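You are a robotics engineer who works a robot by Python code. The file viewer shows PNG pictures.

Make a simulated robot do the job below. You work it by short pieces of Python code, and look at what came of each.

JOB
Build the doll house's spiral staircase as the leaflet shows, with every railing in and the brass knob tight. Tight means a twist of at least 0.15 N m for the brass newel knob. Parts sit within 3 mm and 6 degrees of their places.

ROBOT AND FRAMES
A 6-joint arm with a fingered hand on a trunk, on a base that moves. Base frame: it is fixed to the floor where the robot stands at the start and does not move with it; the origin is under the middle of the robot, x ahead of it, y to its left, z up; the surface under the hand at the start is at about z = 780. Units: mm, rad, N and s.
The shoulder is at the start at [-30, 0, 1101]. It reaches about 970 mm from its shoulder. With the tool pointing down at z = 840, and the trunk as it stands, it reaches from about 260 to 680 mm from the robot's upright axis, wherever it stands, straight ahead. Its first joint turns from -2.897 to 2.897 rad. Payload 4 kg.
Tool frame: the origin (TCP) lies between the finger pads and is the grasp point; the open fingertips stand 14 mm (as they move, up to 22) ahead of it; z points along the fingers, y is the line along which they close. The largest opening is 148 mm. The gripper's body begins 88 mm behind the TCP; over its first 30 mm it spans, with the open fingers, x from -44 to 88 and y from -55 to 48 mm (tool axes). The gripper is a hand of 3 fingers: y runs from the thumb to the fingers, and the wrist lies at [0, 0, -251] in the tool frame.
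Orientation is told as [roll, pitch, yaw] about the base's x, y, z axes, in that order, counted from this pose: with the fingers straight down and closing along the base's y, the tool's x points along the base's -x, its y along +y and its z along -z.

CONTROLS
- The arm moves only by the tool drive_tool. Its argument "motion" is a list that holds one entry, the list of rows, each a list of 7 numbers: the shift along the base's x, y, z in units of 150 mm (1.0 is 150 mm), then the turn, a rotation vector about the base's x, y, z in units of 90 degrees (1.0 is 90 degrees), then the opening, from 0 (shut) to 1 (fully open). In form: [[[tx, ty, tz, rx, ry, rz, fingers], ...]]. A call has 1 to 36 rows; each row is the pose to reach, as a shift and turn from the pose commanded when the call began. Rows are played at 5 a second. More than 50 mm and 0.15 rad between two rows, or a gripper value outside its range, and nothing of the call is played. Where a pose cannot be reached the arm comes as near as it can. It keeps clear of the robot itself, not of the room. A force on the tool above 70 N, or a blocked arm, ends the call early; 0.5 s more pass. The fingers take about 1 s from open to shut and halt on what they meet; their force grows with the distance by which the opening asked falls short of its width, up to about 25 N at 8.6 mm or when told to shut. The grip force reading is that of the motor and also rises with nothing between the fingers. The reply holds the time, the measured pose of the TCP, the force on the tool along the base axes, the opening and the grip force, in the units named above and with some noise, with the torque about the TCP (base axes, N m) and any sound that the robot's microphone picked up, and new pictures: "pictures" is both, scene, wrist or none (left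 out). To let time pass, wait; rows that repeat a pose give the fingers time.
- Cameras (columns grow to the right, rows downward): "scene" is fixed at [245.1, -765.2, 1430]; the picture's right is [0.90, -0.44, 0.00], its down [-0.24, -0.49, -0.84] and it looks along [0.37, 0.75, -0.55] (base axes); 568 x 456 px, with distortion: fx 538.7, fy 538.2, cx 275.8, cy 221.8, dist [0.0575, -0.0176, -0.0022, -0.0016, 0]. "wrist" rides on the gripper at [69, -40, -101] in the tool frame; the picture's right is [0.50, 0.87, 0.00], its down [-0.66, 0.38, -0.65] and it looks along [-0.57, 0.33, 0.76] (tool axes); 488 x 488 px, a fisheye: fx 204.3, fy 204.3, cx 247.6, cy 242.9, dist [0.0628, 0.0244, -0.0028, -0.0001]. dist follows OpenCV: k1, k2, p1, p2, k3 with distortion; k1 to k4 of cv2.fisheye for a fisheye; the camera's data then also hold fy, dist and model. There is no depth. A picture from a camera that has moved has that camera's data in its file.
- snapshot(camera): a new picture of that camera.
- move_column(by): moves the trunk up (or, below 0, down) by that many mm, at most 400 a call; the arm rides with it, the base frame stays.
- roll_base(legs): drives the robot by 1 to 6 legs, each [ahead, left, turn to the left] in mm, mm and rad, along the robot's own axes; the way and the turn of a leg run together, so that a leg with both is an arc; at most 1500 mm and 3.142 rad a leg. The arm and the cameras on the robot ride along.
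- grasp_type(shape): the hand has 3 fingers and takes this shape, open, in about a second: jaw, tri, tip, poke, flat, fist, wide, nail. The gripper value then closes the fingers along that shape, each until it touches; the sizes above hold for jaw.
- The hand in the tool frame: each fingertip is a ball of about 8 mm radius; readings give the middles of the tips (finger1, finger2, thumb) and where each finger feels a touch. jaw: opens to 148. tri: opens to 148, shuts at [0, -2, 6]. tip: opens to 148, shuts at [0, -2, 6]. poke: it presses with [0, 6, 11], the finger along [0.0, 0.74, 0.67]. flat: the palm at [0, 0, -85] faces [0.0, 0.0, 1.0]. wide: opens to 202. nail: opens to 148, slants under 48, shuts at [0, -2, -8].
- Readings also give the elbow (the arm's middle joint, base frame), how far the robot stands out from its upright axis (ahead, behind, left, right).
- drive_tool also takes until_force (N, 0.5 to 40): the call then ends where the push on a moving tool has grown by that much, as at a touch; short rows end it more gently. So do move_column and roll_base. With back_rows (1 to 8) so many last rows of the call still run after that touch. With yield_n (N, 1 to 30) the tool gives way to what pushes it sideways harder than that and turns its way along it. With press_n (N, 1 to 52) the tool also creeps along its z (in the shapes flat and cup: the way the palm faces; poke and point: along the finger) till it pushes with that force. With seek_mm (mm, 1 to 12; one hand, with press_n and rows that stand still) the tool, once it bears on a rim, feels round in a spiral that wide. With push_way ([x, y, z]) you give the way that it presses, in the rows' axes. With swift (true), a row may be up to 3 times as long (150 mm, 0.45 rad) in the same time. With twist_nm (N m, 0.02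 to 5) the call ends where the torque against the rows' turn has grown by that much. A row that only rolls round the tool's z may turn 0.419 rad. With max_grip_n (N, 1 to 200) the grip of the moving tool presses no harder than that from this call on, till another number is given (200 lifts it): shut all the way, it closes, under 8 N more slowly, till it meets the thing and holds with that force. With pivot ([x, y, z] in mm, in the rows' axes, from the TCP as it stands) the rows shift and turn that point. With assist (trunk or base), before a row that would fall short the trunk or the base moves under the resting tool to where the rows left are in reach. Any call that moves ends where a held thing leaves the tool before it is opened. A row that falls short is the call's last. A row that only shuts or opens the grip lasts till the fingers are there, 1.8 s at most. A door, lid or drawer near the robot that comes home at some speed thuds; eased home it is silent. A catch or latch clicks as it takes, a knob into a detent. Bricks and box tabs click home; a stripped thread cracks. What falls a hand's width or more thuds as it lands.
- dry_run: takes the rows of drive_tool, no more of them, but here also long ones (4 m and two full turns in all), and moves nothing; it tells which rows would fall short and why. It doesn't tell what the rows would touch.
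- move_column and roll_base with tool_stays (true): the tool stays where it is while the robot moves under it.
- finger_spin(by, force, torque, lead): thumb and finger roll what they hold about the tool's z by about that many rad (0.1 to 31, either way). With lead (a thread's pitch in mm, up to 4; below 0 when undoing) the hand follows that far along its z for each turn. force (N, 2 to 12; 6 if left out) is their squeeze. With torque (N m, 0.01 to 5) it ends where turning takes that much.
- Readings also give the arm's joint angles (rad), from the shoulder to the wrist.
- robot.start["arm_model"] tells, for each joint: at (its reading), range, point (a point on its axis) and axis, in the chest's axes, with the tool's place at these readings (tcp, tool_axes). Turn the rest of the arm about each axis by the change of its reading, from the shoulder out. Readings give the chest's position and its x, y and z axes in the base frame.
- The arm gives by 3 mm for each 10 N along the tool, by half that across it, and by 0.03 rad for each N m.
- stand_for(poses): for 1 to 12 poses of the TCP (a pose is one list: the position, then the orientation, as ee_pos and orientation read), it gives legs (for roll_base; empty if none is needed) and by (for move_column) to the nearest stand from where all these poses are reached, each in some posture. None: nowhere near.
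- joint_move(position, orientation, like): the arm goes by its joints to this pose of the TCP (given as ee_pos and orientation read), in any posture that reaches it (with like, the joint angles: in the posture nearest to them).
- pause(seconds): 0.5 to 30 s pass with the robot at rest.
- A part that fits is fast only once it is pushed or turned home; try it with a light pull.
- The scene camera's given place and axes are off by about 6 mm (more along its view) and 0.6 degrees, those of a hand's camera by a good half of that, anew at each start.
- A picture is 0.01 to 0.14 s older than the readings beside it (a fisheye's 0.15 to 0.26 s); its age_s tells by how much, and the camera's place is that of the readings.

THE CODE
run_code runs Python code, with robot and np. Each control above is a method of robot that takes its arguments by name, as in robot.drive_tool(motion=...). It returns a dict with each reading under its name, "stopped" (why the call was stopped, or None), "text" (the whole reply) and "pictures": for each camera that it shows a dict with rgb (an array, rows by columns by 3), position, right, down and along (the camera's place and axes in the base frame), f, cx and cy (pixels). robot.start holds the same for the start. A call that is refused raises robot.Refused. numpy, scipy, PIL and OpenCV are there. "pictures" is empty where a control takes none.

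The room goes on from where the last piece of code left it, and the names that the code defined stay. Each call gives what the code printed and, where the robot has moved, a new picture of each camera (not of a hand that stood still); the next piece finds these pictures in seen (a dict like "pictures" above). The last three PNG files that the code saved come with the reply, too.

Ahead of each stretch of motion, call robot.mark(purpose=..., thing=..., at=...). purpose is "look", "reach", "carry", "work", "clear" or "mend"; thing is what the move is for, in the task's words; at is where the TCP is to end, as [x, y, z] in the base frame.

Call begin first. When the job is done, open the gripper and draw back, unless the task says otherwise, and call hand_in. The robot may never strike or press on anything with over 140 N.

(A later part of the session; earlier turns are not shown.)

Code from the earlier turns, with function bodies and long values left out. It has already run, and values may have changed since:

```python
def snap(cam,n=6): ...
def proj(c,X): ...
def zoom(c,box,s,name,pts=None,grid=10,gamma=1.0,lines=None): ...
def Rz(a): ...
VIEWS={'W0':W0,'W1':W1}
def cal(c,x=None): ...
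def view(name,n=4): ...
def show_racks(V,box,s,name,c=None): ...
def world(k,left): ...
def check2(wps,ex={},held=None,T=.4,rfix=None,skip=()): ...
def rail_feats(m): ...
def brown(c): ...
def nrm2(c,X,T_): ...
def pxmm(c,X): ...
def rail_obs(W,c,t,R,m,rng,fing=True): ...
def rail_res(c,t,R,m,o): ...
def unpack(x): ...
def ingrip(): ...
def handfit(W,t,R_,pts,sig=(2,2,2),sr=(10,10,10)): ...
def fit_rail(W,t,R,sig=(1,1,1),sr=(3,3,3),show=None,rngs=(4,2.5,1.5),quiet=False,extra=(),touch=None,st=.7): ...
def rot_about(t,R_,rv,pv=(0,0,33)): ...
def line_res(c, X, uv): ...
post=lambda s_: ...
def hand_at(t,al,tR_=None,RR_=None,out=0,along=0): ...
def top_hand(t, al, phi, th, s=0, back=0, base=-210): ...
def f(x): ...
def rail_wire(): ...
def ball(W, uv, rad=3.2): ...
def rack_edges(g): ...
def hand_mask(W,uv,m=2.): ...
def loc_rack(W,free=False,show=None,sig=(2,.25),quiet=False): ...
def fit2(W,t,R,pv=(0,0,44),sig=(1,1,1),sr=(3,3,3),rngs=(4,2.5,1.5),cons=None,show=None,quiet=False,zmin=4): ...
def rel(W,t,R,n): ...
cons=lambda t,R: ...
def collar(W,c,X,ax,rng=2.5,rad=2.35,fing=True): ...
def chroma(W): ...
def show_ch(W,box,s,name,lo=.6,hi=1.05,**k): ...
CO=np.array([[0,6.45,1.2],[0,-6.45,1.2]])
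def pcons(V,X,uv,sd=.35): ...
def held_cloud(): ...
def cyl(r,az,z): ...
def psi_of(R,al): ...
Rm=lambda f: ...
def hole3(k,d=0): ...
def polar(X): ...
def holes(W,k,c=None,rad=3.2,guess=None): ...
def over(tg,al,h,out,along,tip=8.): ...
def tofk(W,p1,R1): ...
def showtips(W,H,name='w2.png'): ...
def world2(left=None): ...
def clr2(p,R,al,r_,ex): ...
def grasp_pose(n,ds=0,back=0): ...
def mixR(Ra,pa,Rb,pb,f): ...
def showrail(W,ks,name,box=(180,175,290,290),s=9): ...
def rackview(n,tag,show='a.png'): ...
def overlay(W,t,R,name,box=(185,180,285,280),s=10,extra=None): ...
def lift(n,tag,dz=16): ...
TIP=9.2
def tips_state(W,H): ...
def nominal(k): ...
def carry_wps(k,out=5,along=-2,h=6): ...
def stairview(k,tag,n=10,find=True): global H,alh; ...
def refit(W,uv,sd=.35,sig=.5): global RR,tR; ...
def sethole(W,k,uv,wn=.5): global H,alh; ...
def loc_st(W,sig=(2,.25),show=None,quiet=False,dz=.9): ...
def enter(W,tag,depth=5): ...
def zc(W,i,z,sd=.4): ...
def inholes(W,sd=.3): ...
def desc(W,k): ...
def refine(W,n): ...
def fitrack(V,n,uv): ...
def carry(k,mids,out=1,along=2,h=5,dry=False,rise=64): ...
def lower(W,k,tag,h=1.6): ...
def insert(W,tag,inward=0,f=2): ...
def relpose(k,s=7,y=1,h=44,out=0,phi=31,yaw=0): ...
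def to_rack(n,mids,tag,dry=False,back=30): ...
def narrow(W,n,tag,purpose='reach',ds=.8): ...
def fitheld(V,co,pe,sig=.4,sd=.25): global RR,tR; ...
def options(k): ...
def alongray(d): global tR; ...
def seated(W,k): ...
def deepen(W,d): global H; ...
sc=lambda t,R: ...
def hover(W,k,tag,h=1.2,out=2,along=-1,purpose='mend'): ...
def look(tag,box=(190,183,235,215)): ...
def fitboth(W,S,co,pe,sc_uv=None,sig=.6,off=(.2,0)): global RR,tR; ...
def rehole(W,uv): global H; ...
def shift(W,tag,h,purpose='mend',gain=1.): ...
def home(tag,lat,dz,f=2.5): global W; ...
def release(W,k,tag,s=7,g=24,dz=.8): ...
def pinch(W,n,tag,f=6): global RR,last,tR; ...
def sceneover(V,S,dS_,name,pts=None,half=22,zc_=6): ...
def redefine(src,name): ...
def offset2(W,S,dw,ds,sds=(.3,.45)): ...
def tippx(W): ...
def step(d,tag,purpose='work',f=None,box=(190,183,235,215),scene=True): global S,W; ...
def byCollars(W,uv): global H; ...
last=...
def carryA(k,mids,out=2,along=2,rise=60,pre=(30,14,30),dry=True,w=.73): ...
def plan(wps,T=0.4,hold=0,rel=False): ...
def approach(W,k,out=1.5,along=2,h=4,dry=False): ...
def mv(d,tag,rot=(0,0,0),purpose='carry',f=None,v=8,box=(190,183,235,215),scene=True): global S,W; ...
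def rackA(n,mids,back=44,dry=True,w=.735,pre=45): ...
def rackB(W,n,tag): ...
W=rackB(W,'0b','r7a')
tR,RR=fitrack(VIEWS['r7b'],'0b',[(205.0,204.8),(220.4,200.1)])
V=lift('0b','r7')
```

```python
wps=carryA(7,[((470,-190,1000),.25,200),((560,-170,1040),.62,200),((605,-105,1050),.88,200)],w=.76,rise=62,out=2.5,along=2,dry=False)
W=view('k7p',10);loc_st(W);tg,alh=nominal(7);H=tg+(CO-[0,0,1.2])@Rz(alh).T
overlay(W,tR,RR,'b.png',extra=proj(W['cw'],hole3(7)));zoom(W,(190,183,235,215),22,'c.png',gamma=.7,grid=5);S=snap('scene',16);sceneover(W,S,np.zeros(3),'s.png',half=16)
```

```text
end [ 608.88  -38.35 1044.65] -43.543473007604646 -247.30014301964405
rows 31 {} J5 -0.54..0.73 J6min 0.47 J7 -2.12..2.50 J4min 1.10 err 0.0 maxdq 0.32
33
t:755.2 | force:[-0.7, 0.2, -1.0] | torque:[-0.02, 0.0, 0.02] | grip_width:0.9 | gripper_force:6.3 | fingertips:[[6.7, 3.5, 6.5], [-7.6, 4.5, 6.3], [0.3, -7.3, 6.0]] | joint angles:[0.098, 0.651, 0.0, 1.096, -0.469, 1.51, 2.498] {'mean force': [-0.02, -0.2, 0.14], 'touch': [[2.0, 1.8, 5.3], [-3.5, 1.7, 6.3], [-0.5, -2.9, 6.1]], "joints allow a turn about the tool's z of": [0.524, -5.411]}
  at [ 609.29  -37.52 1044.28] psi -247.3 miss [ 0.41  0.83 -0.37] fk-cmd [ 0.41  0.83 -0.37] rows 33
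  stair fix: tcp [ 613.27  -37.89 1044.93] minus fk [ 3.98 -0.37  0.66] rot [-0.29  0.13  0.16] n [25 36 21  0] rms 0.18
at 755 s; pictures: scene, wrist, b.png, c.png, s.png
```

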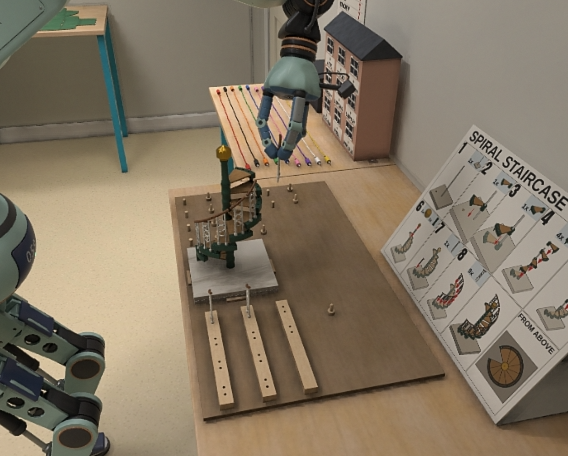

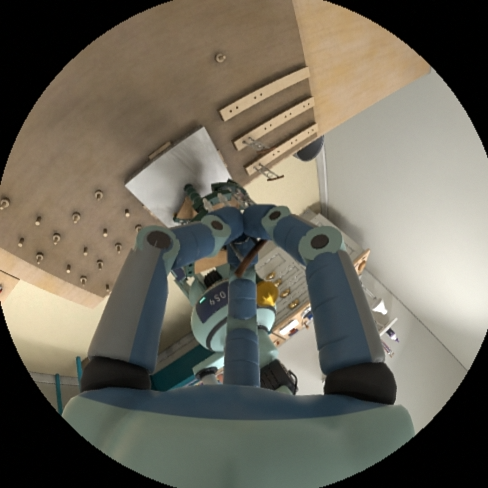

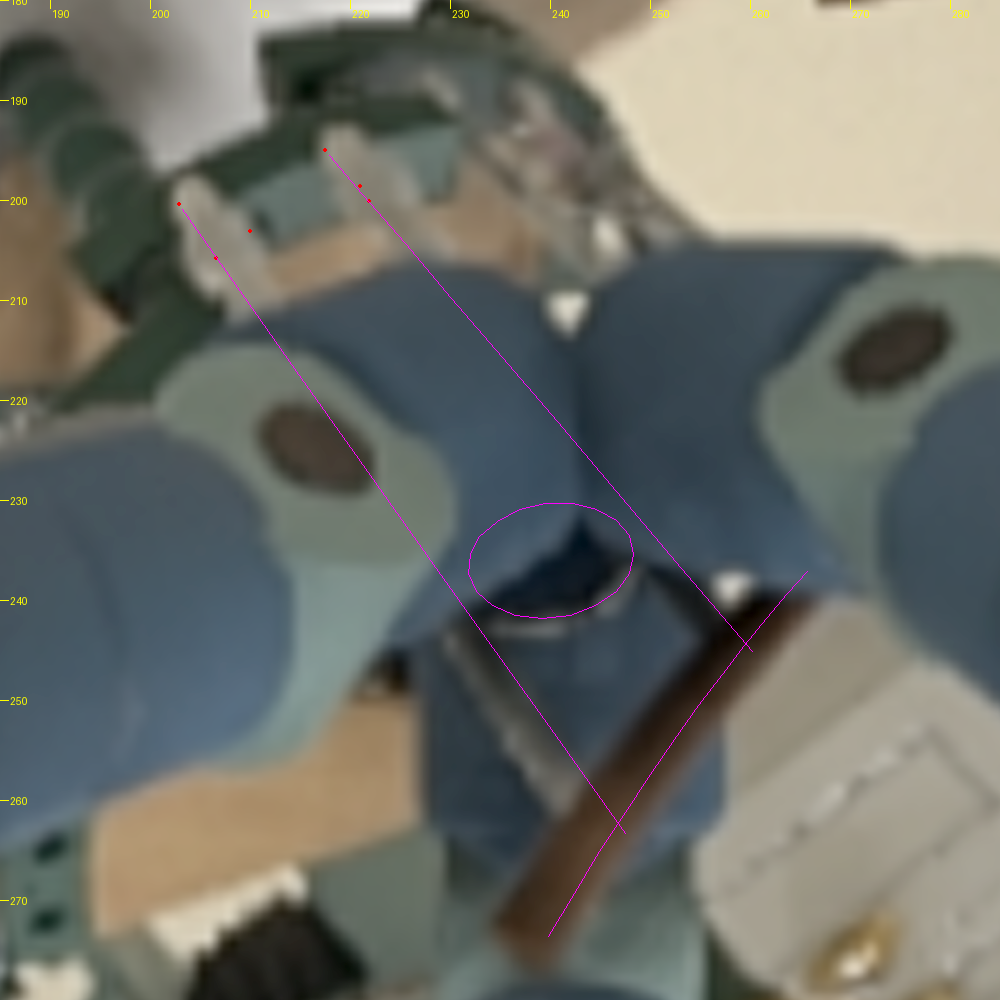

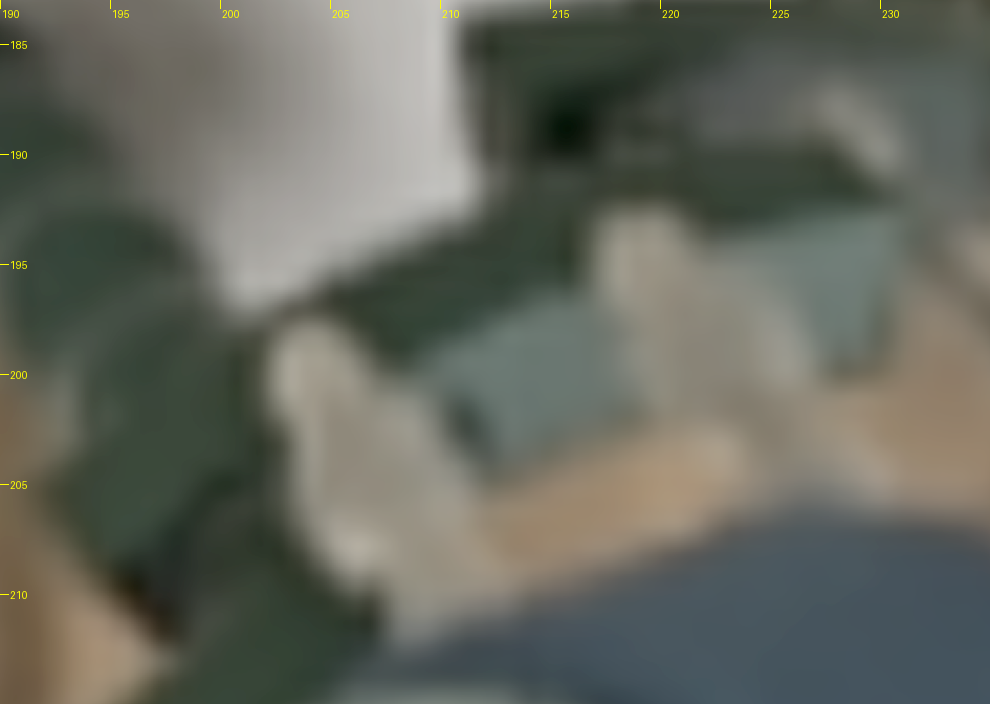

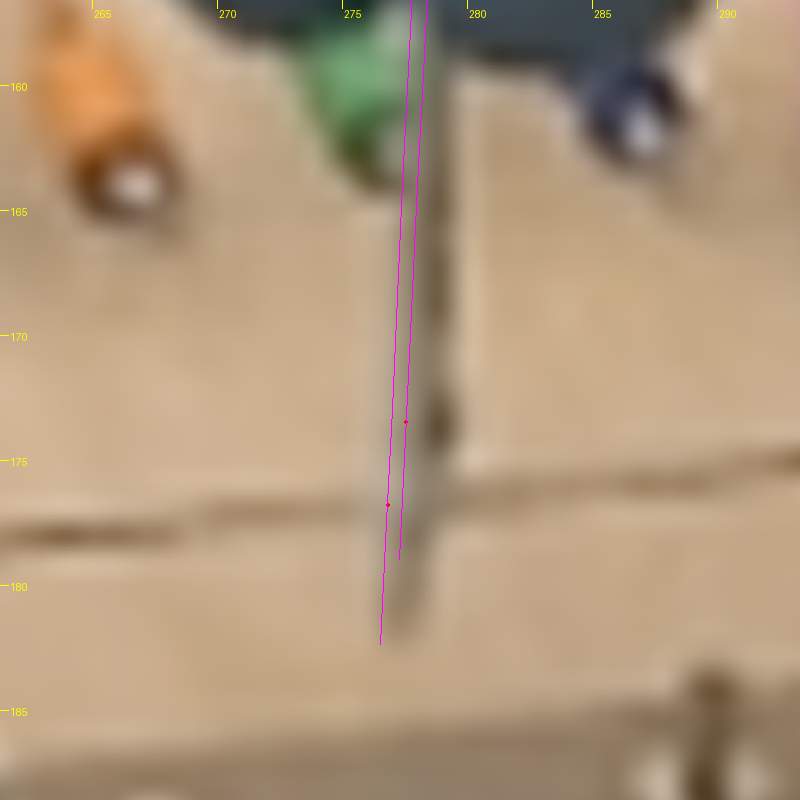

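```python
t00=tR.copy()
fitboth(W,S,[(207.4,205.2),(223.0,199.4)],[(204.2,199.7),(219.1,194.4)],sig=.7);V=W;alongray(.8);print(tR-t00);ingrip();options(7)
W2=approach(W,7,out=2.5,along=2,h=4)
if W2: W=W2;S=snap('scene',16);sceneover(W,S,np.zeros(3),'s.png',H,half=12);zoom(W,(190,183,235,215),22,'c.png',gamma=.6,grid=5)
```

```text
fit d [-0.14  0.78 -0.01 -2.3  -0.38 -0.04] sd [0.51 0.16 0.44 0.14 0.34 0.9 ] foot sd [0.34 0.17 0.44] n 12 [False  True] 2 cost 7.6 w 1.74
  tips-holes (out,along,up) [[30.57, 14.8, 34.24], [30.63, 14.83, 35.18]] lean out 1.9 along 4.2
[ 1.03  0.51 -0.28]
  tips [[8.9, -9.9, 45.3], [-3.4, -2.8, 43.3], [9.7, 1.5, 40.2]] touch [[6.1, -5.6, 44.8], [1.5, -3.0, 42.9], [6.6, -1.2, 41.8]]
  foot [601.29 -35.78 996.1 ] yaw 328.0 lean out 2.1 along 4.4
-1 0 {'sknob': (6.1, 30), 'R6': (-1.1, 1)} -575.9 [ 4.32 25.83] [-0.43  1.24  2.55]
1 0 {'sknob': (8.5, 30), 'R6': (0.9, 1)} -575.4 [ 6.12 25.83] [-0.42  1.29  2.52]
1 2 {'R6': (1.6, 1)} -575.5 [ 6.1  27.82] [-0.45  1.31  2.55]
3 2 {'R6': (3.5, 1)} -575.0 [ 7.87 27.82] [-0.44  1.35  2.52]
rows 6 {'s8': (4.3, 5.0, 182), 'R6': (6.3, 5.0, 19), 's7': (0.4, 5.0, 177)} J5 -0.46..-0.44 J6min 1.37 J7 2.49..2.52 J4min 1.12 err 0.0 maxdq 0.06
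t:756.9 | force:[-1.0, -0.4, 0.6] | torque:[0.01, 0.0, -0.01] | grip_width:0.0 | gripper_force:6.2 | fingertips:[[6.7, 3.5, 6.5], [-7.6, 4.5, 6.3], [0.3, -7.3, 6.0]] | joint angles:[0.131, 0.579, 0.0, 1.307, -0.44, 1.37, 2.522] {'mean force': [-0.14, -0.01, 0.17], 'touch': [[2.2, 0.8, 5.2], [-3.9, 2.0, 5.5], [-1.3, -2.8, 5.6]], "joints allow a turn about the tool's z of": [0.349, -5.411]}
  at [ 574.88  -36.17 1014.62] psi -247.4 miss [ 0.68 -0.24  1.49] fk-cmd [1.01 0.43 1.19] rows 8
  stair fix: tcp [ 578.07  -37.04 1015.56] minus fk [ 3.2  -0.87  0.94] rot [-0.21 -0.02  0.16] n [23 36 24  0] rms 0.16
  holes 7 [[56.11, 4.07], [56.53, -8.96]] sep 12.79 al 330.8
  tips-holes (out,along,up) [[0.93, -1.64, 5.75], [0.29, -1.72, 6.22]] lean out 2.7 along 1.9
at 757 s; pictures: scene, wrist, b.png, s.png, c.png
```

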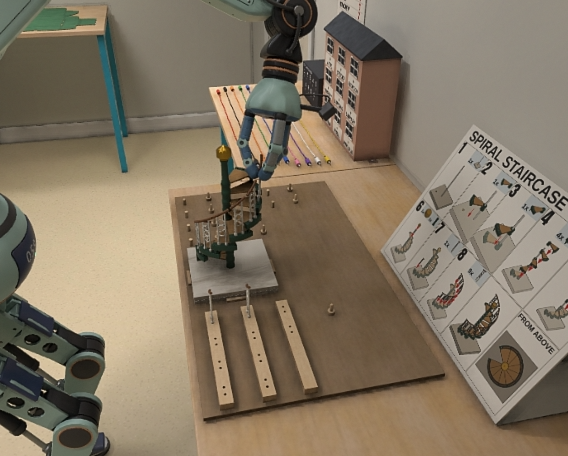

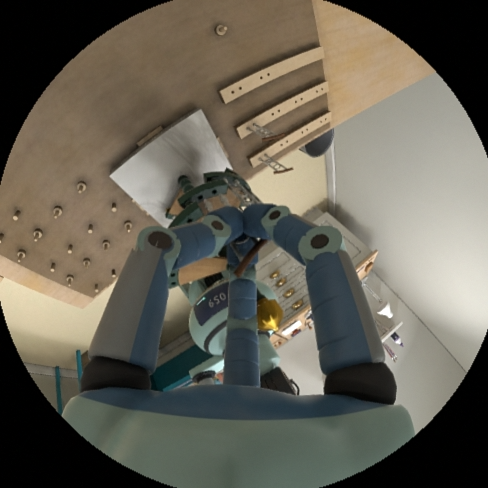

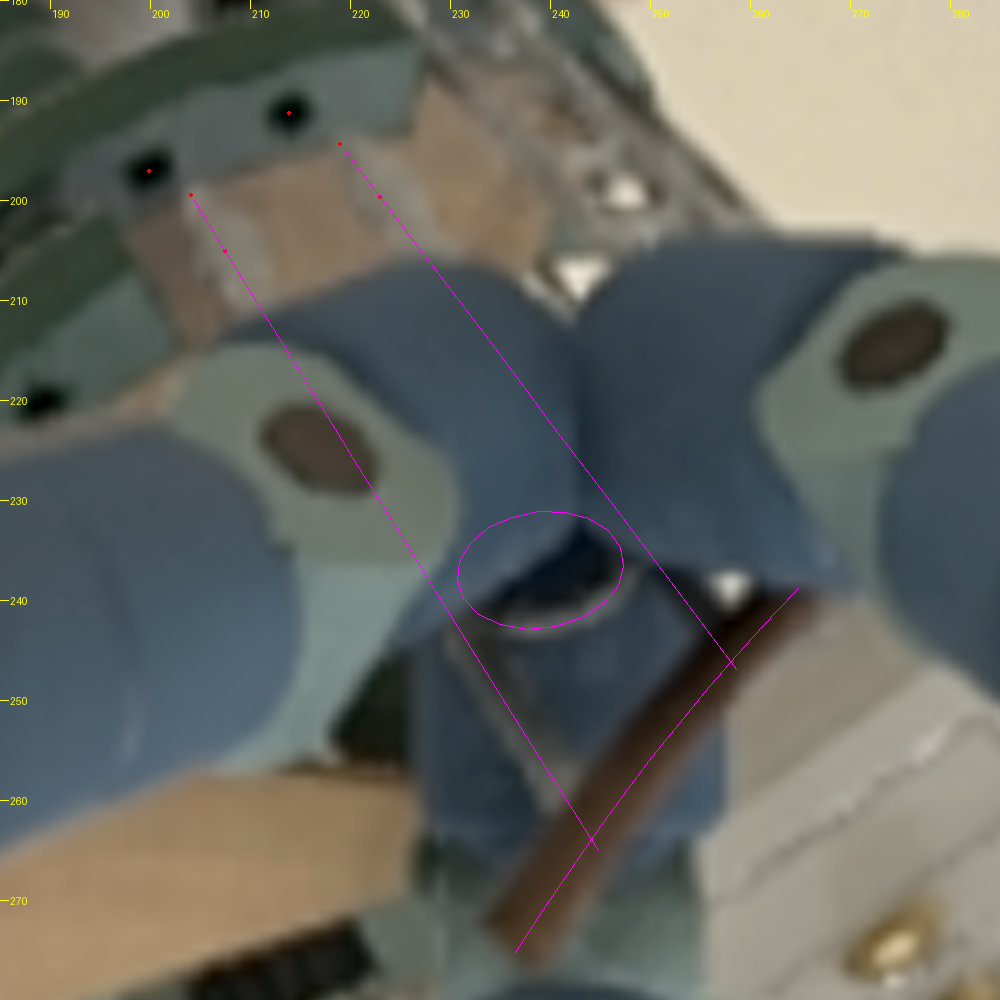

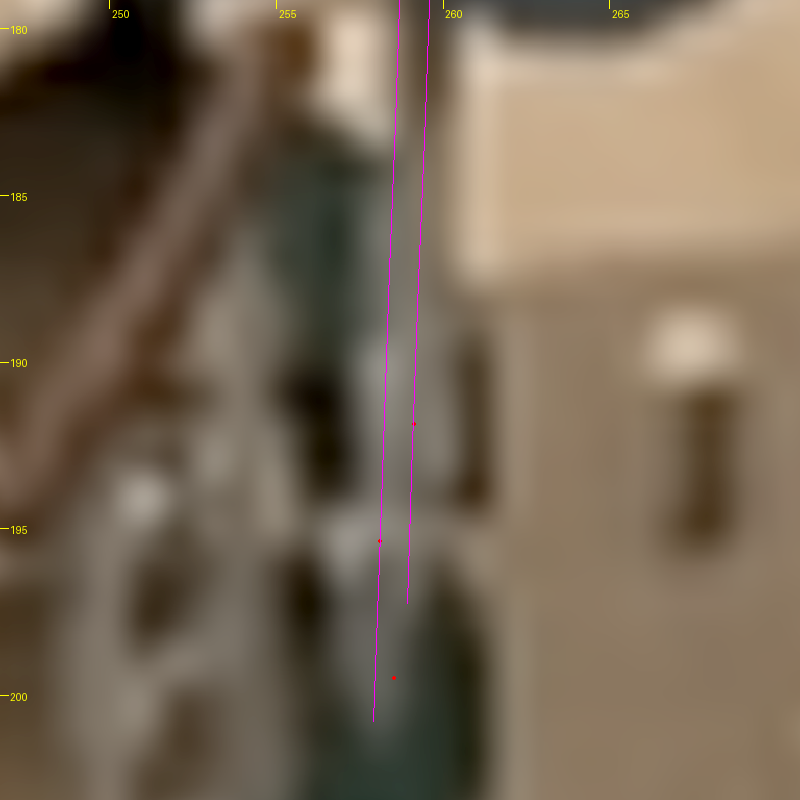

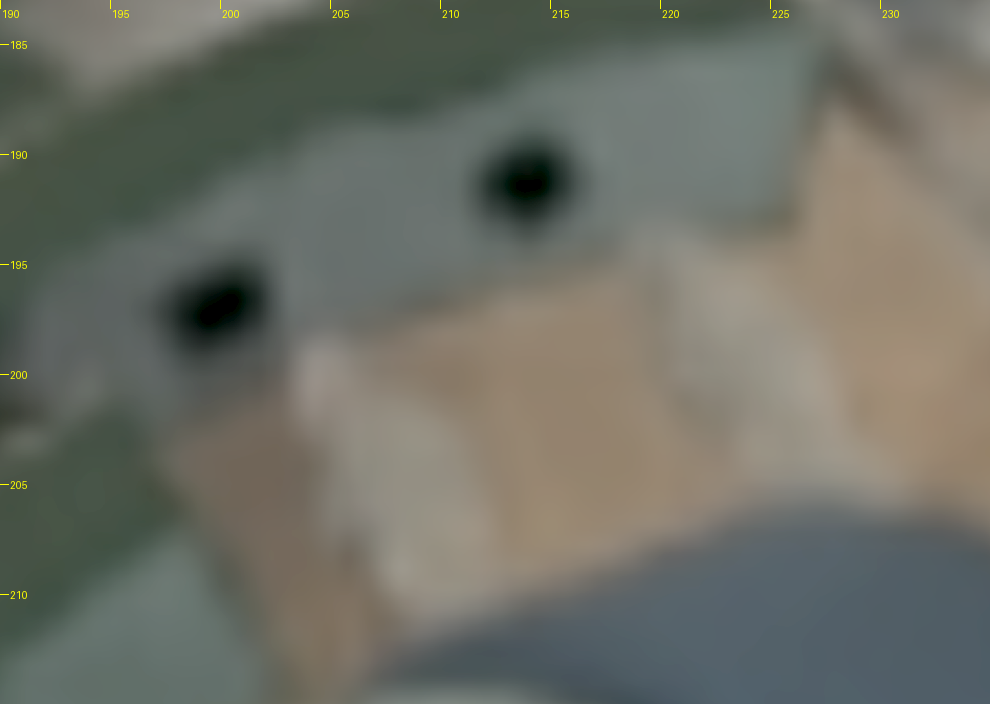

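```python
fitboth(W,S,[(208.1,205.4),(223.8,200.0)],[(204.9,200.2),(219.9,195.0)],sig=.4);print(tippx(W))
T_=W['pw']+(tR+np.array([[0,6.45,-TIP],[0,-6.45,-TIP]])@RR.T)@W['Rw'].T
print(proj(cal(S),T_),proj(cal(S),H));zoom(S,(249,190,267,208),45,'s.png',gamma=.55,grid=2);overlay(W,tR,RR,'b.png')
```

```text
fit d [ 0.18 -0.1  -0.19 -0.52  1.18  0.55] sd [0.32 0.11 0.28 0.14 0.25 0.76] foot sd [0.23 0.15 0.28] n 13 [False  True] 1 cost 6.9 w 1.82
  tips-holes (out,along,up) [[-0.06, -2.18, 5.58], [-0.58, -2.26, 6.16]] lean out 3.9 along 2.4
[5.   2.69]
[[258.33 197.35]
 [257.39 200.86]] [[258.52 199.47]
 [257.9  203.26]]
at 757 s; pictures: s.png, b.png
```

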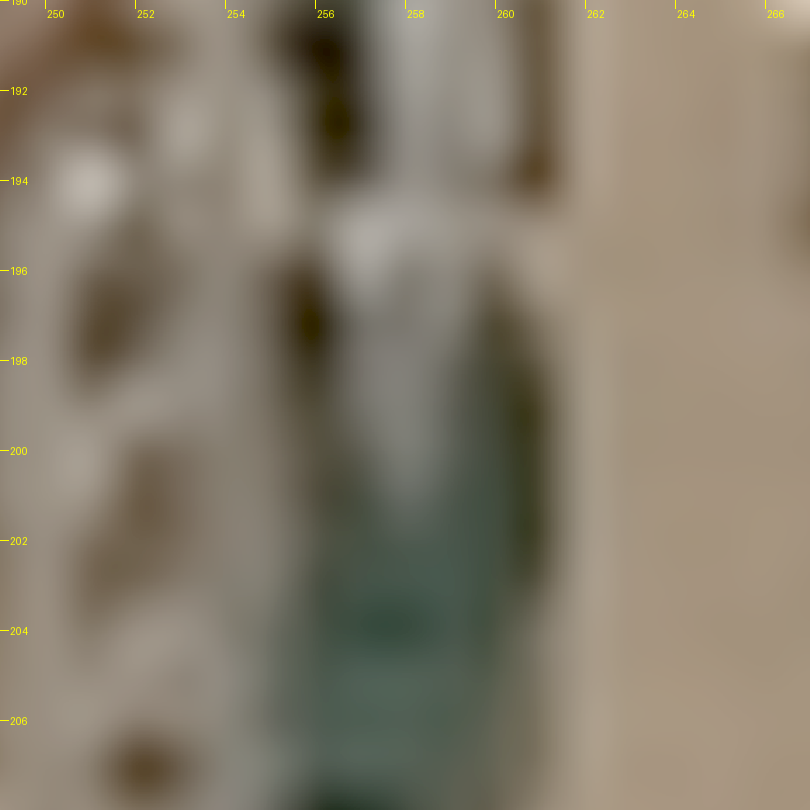

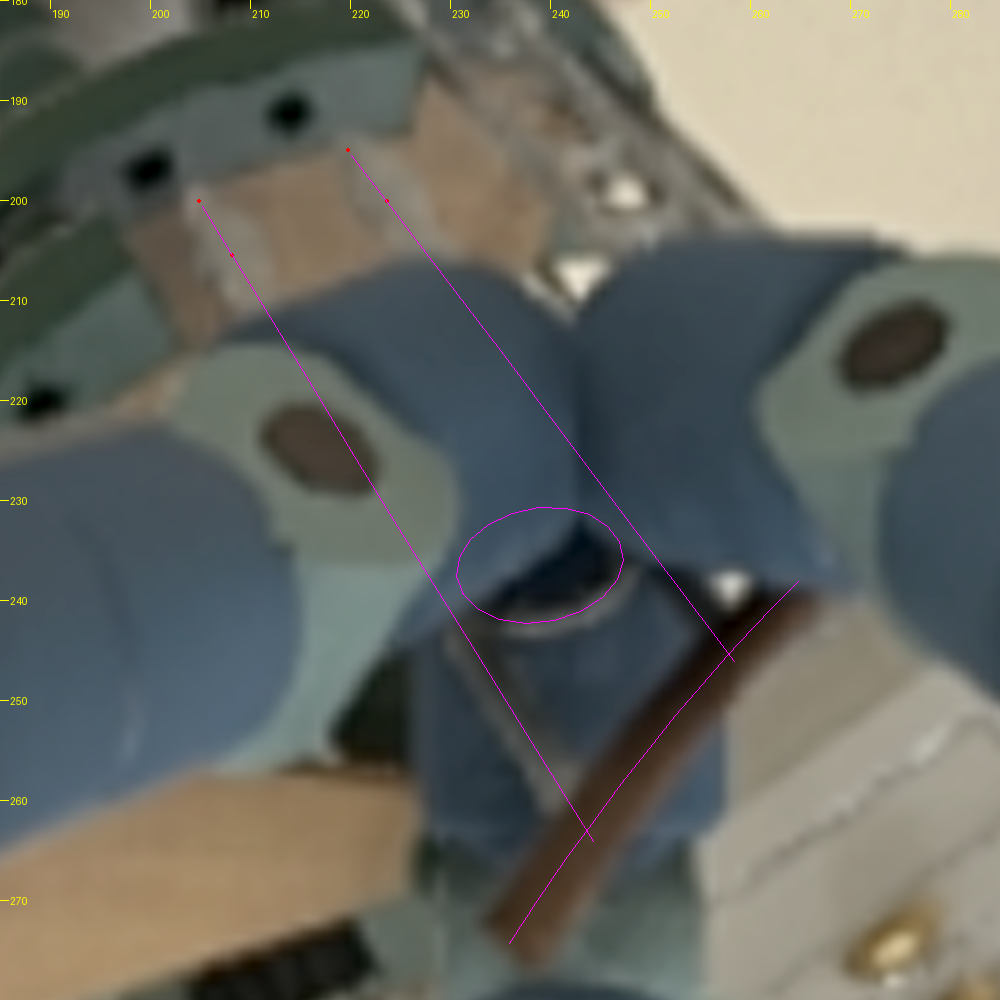

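```python
V=W;alongray(.8);mv([.6,2.35,-5.0],'k7b',rot=(.3,-1.2,1.8),v=10)
```

```text
at [ 575.4   -34.17 1009.55] psi -245.9 miss [-0.07 -0.34 -0.25] fk-cmd [0.74 0.01 0.7 ] rows 6
  stair fix: tcp [ 578.93  -35.42 1010.64] minus fk [ 3.54 -1.25  1.09] rot [-0.17 -0.01  0.1 ] n [23 36 23  0] rms 0.11
  tips-holes (out,along,up) [[1.32, -0.1, 1.17], [1.19, -0.2, 1.66]] lean out 2.7 along 2.1
[[2.0, 1.0, 5.2], [-3.0, 1.8, 6.8], [-0.7, -3.7, 6.7]] 0.0 [0.3, -1.4, -0.7] [ 0.47 -0.5 ]
at 758 s; pictures: scene, wrist, c.png, s.png
```

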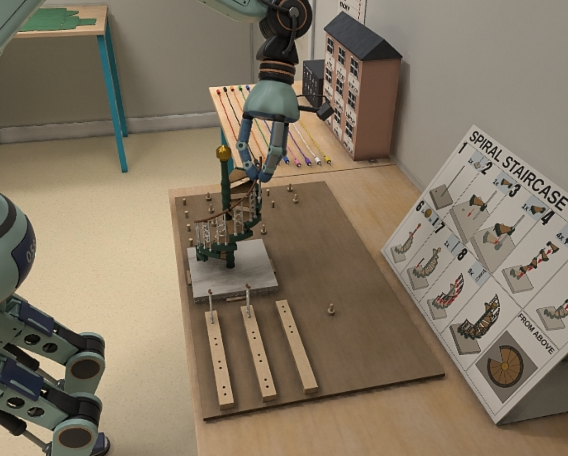

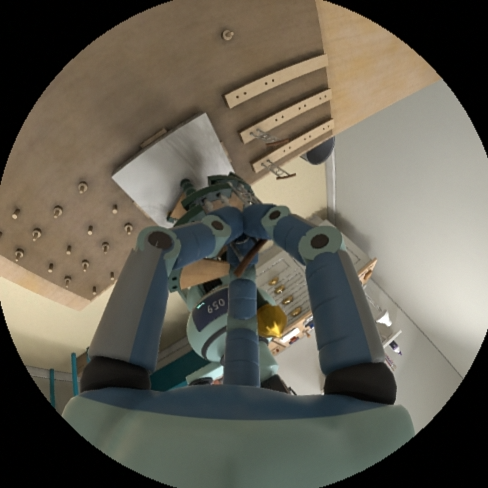

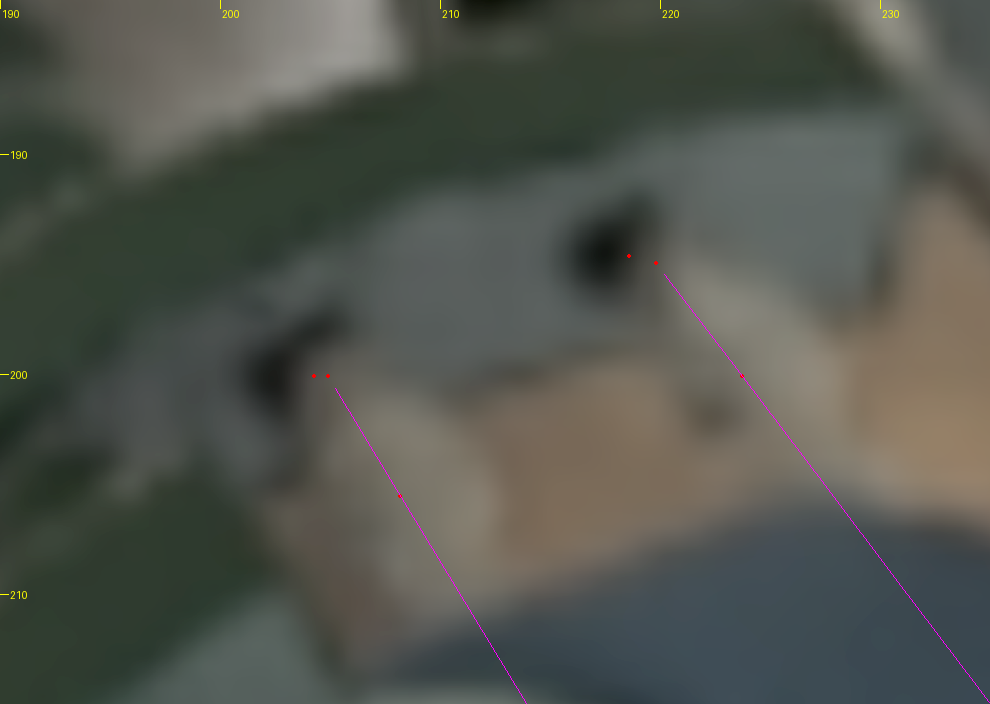

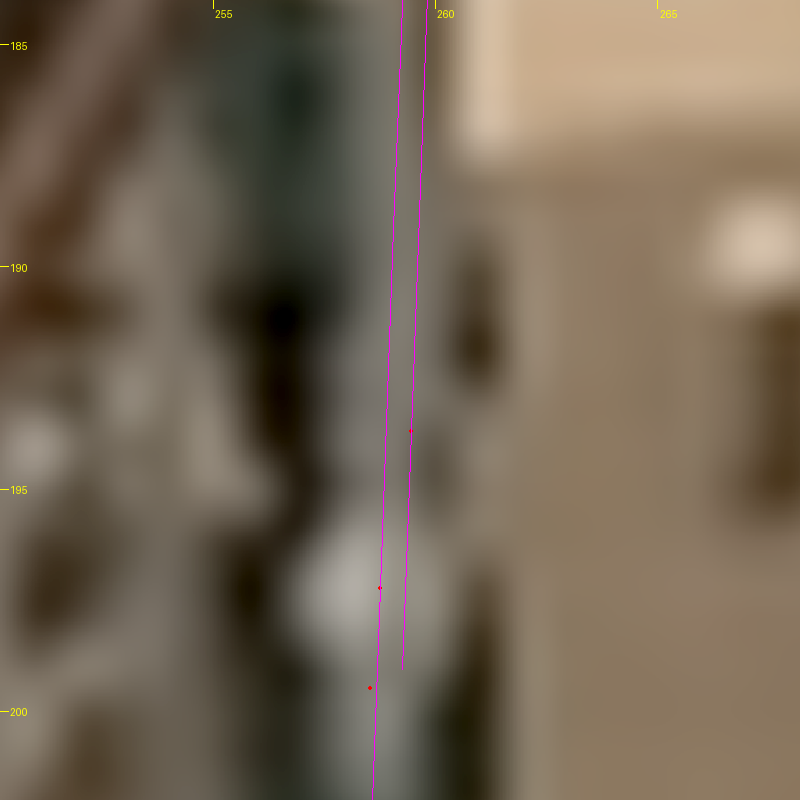

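```python
zoom(W,(196,187,232,211),27,'c.png',gamma=.55,grid=2);zoom(S,(249,190,267,208),45,'s.png',gamma=.55,grid=2);overlay(W,tR,RR,'b.png');print(proj(W['cw'],H))
```

```text
[[204.26 200.08]
 [218.6  194.64]]
at 758 s; pictures: c.png, s.png, b.png
```

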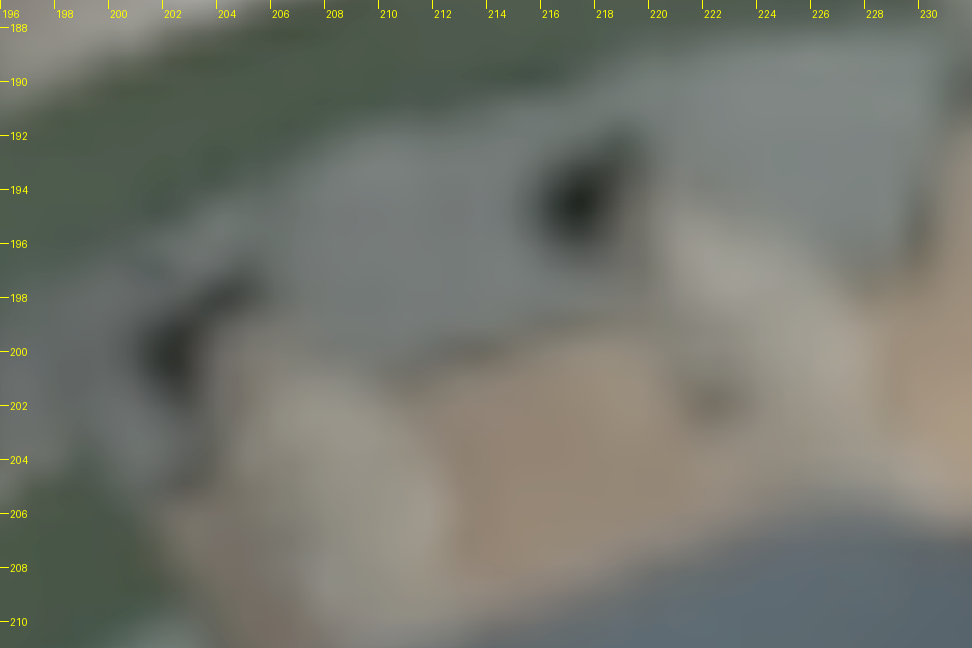

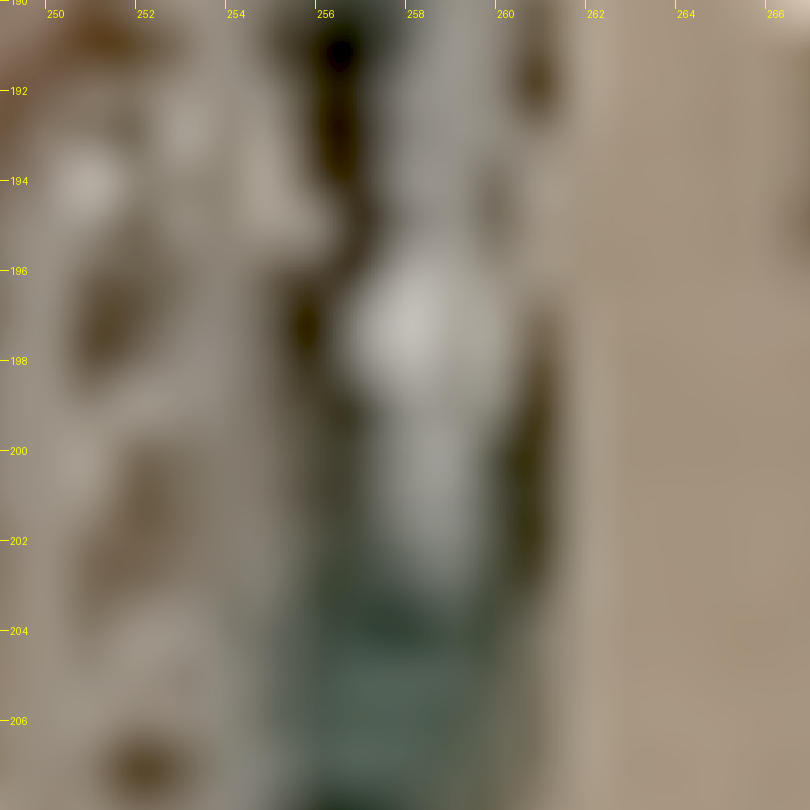

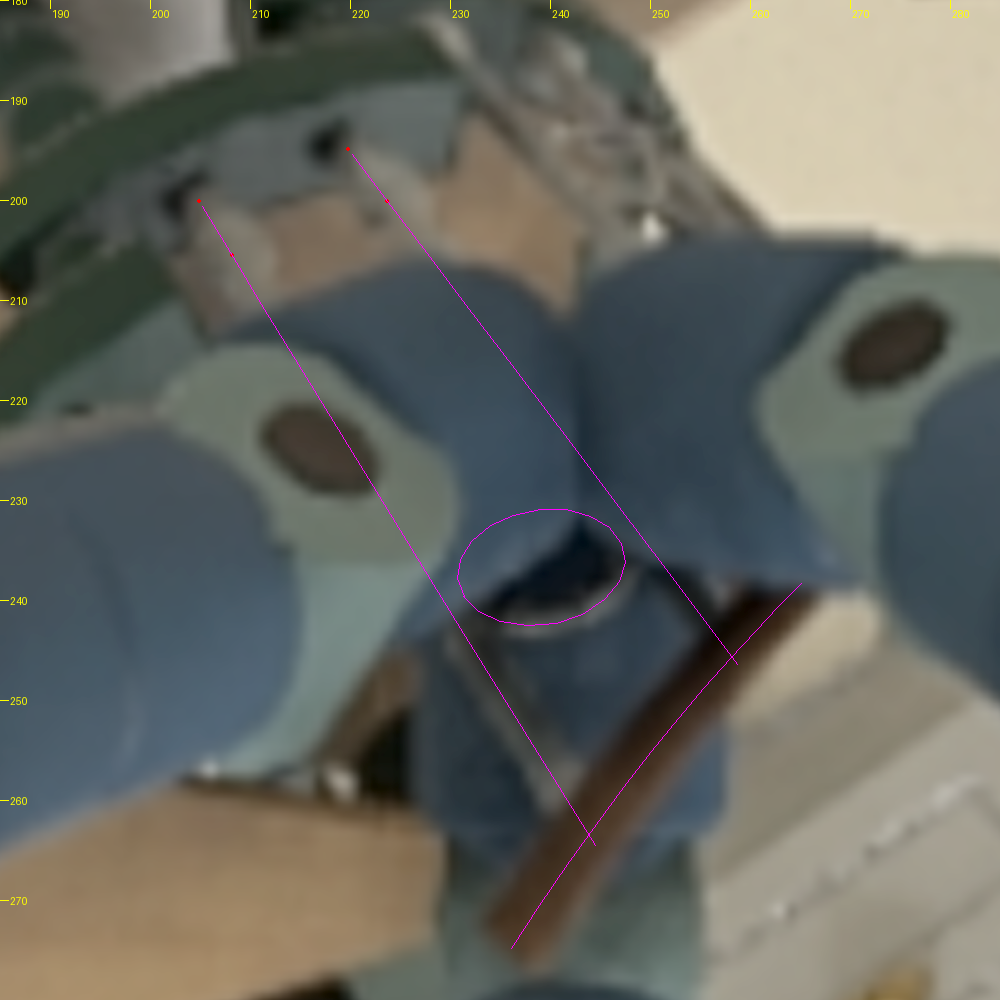

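```python
rehole(W,[(203.6,199.7),(218.2,194.3)]);refit(W,[(205.3,200.4),(220.5,195.3)],sig=.3);tips_state(W,H);print(tippx(W));offset2(W,S,(1.5,.25),(.8,-.6))
```

```text
fit d [ 0.11 -0.12 -0.1  -0.26  0.73  0.85] sd [0.24 0.11 0.21 0.18 0.26 0.79] foot sd [0.24 0.19 0.21] n 12 [False  True] 0 cost 6.1 w 1.86
  tips-holes (out,along,up) [[0.15, -0.82, 1.09], [0.21, -0.92, 1.63]] lean out 3.5 along 2.4
[1.51 0.22]
  offset [ 1.02 -0.62  2.48] sd [0.4  0.23 0.6 ] chi2 [1.88]
at 758 s; pictures: none, as the robot has not moved
```

```python
V=W;alongray(.8);mv([-.5,.85,-2.2],'k7c',purpose='work',f=2.2,box=(196,187,241,219))
```

```text
at [ 576.12  -33.24 1006.8 ] psi -245.9 miss [ 0.75 -0.05 -0.55] fk-cmd [ 1.49 -0.04  0.15] rows 5
  stair fix: tcp [ 579.35  -34.27 1007.93] minus fk [ 3.23 -1.03  1.13] rot [-0.14 -0.    0.11] n [23 36 22  0] rms 0.13
  tips-holes (out,along,up) [[0.4, 0.58, -0.98], [0.46, 0.49, -0.45]] lean out 3.5 along 2.4
[[2.4, 1.2, 5.0], [-4.2, 1.2, 5.9], [-1.1, -3.3, 5.8]] 0.0 [-0.3, 0.0, -0.5] [-1.01 -0.62]
at 759 s; pictures: scene, wrist, c.png, s.png
```

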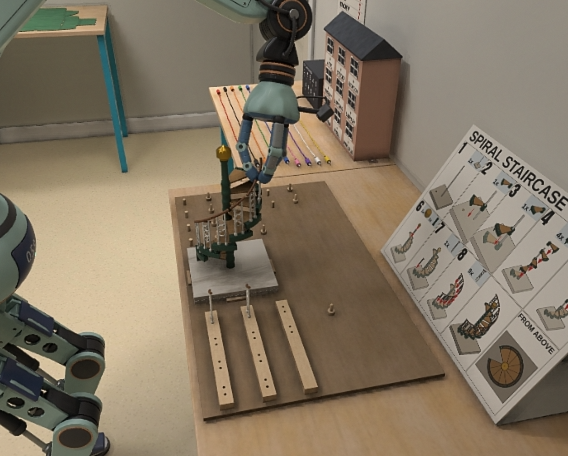

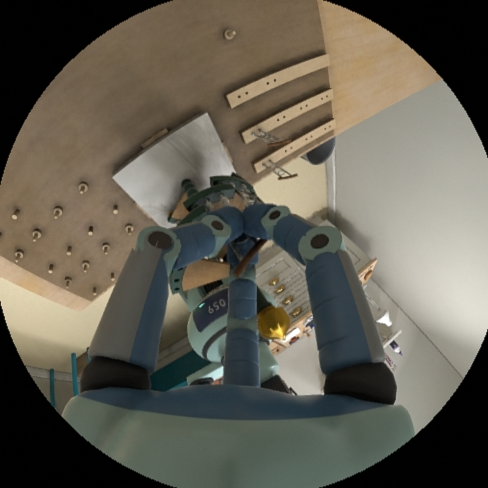

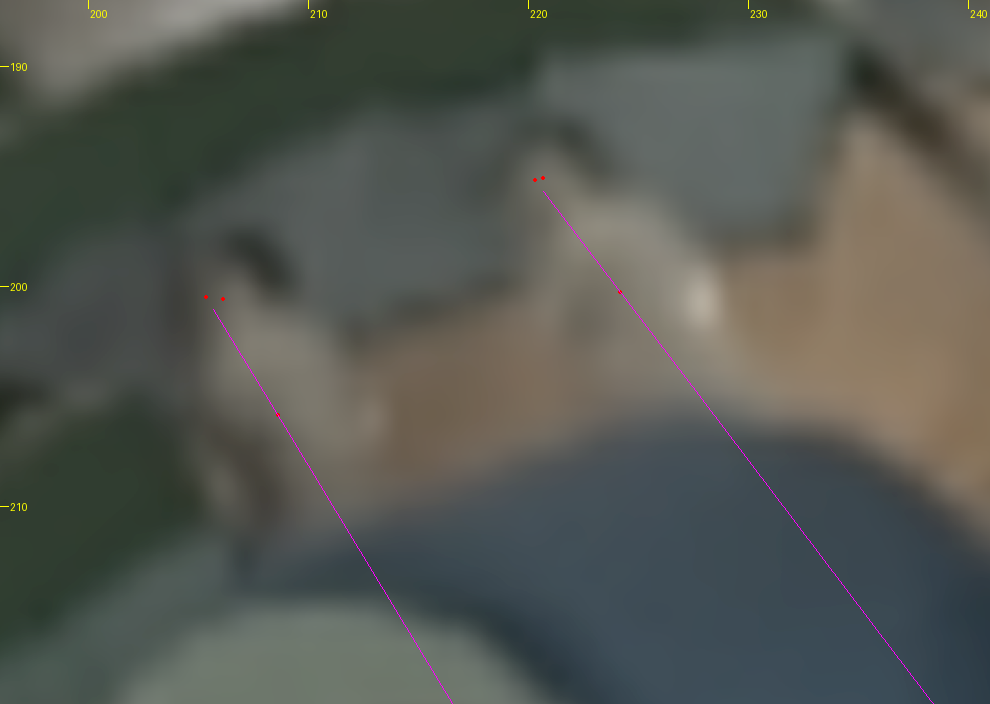

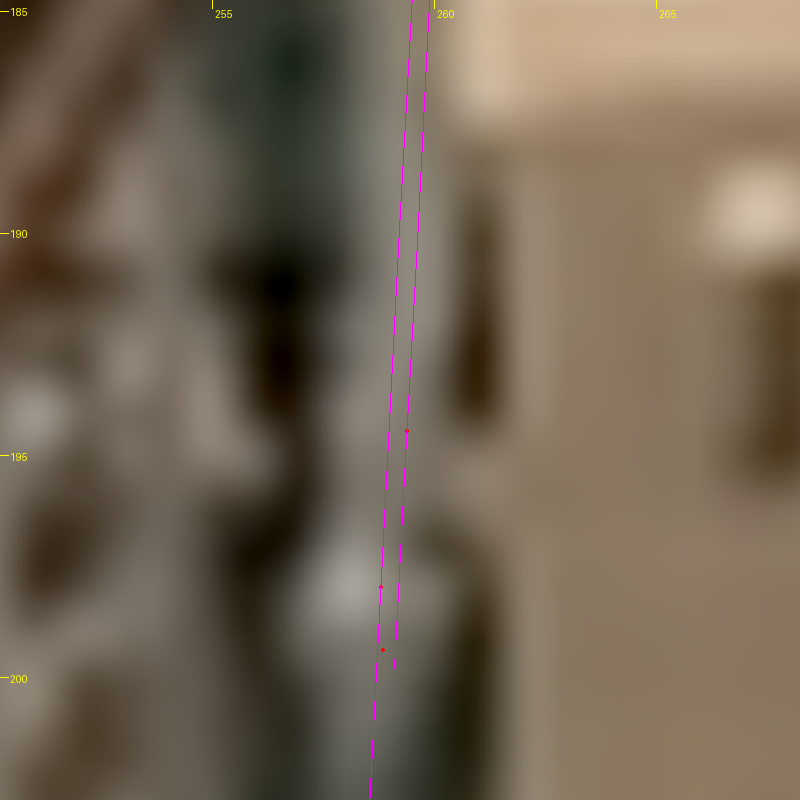

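```python
home('k7d',(-.7,-.7),8.3,f=2.2);S=snap('scene',16);sceneover(W,S,np.zeros(3),'s.png',H,half=12)
```

```text
t:761.8 | stopped:stopped in row 9: the force on the tool changed by as much as was asked; the commanded pose now lies on the row's line, as far along as the tool got | force:[-0.3, -1.1, 1.3] | torque:[-0.01, 0.02, 0.0] | grip_width:1.6 | gripper_force:5.9 | fingertips:[[7.1, 2.8, 4.8], [-7.4, 3.9, 6.3], [-0.3, -7.0, 5.3]] | joint angles:[0.126, 0.569, 0.0, 1.368, -0.452, 1.295, 2.532] {'touch': [[1.9, 2.3, 5.8], [-2.8, 1.7, 4.8], [-1.0, -3.2, 6.0]], "joints allow a turn about the tool's z of": [0.349, -5.411], 'stopped in row 9': "the force on the tool changed by as much as was asked; the commanded pose now lies on the row's line, as far along as the tool got"}
  at [574.15 -34.03 999.52] psi -245.9 miss [-1.02 -0.53  2.52] fk-cmd [0. 0. 0.] rows 10
  stair fix: tcp [ 577.57  -34.34 1000.16] minus fk [ 3.42 -0.31  0.63] rot [-0.29  0.09  0.17] n [23 36 21  0] rms 0.18
  tips-holes (out,along,up) [[-0.97, -0.3, -8.77], [-0.92, -0.39, -8.25]] lean out 3.3 along 2.3
at 762 s; pictures: scene, wrist, b.png, c.png, s.png
```

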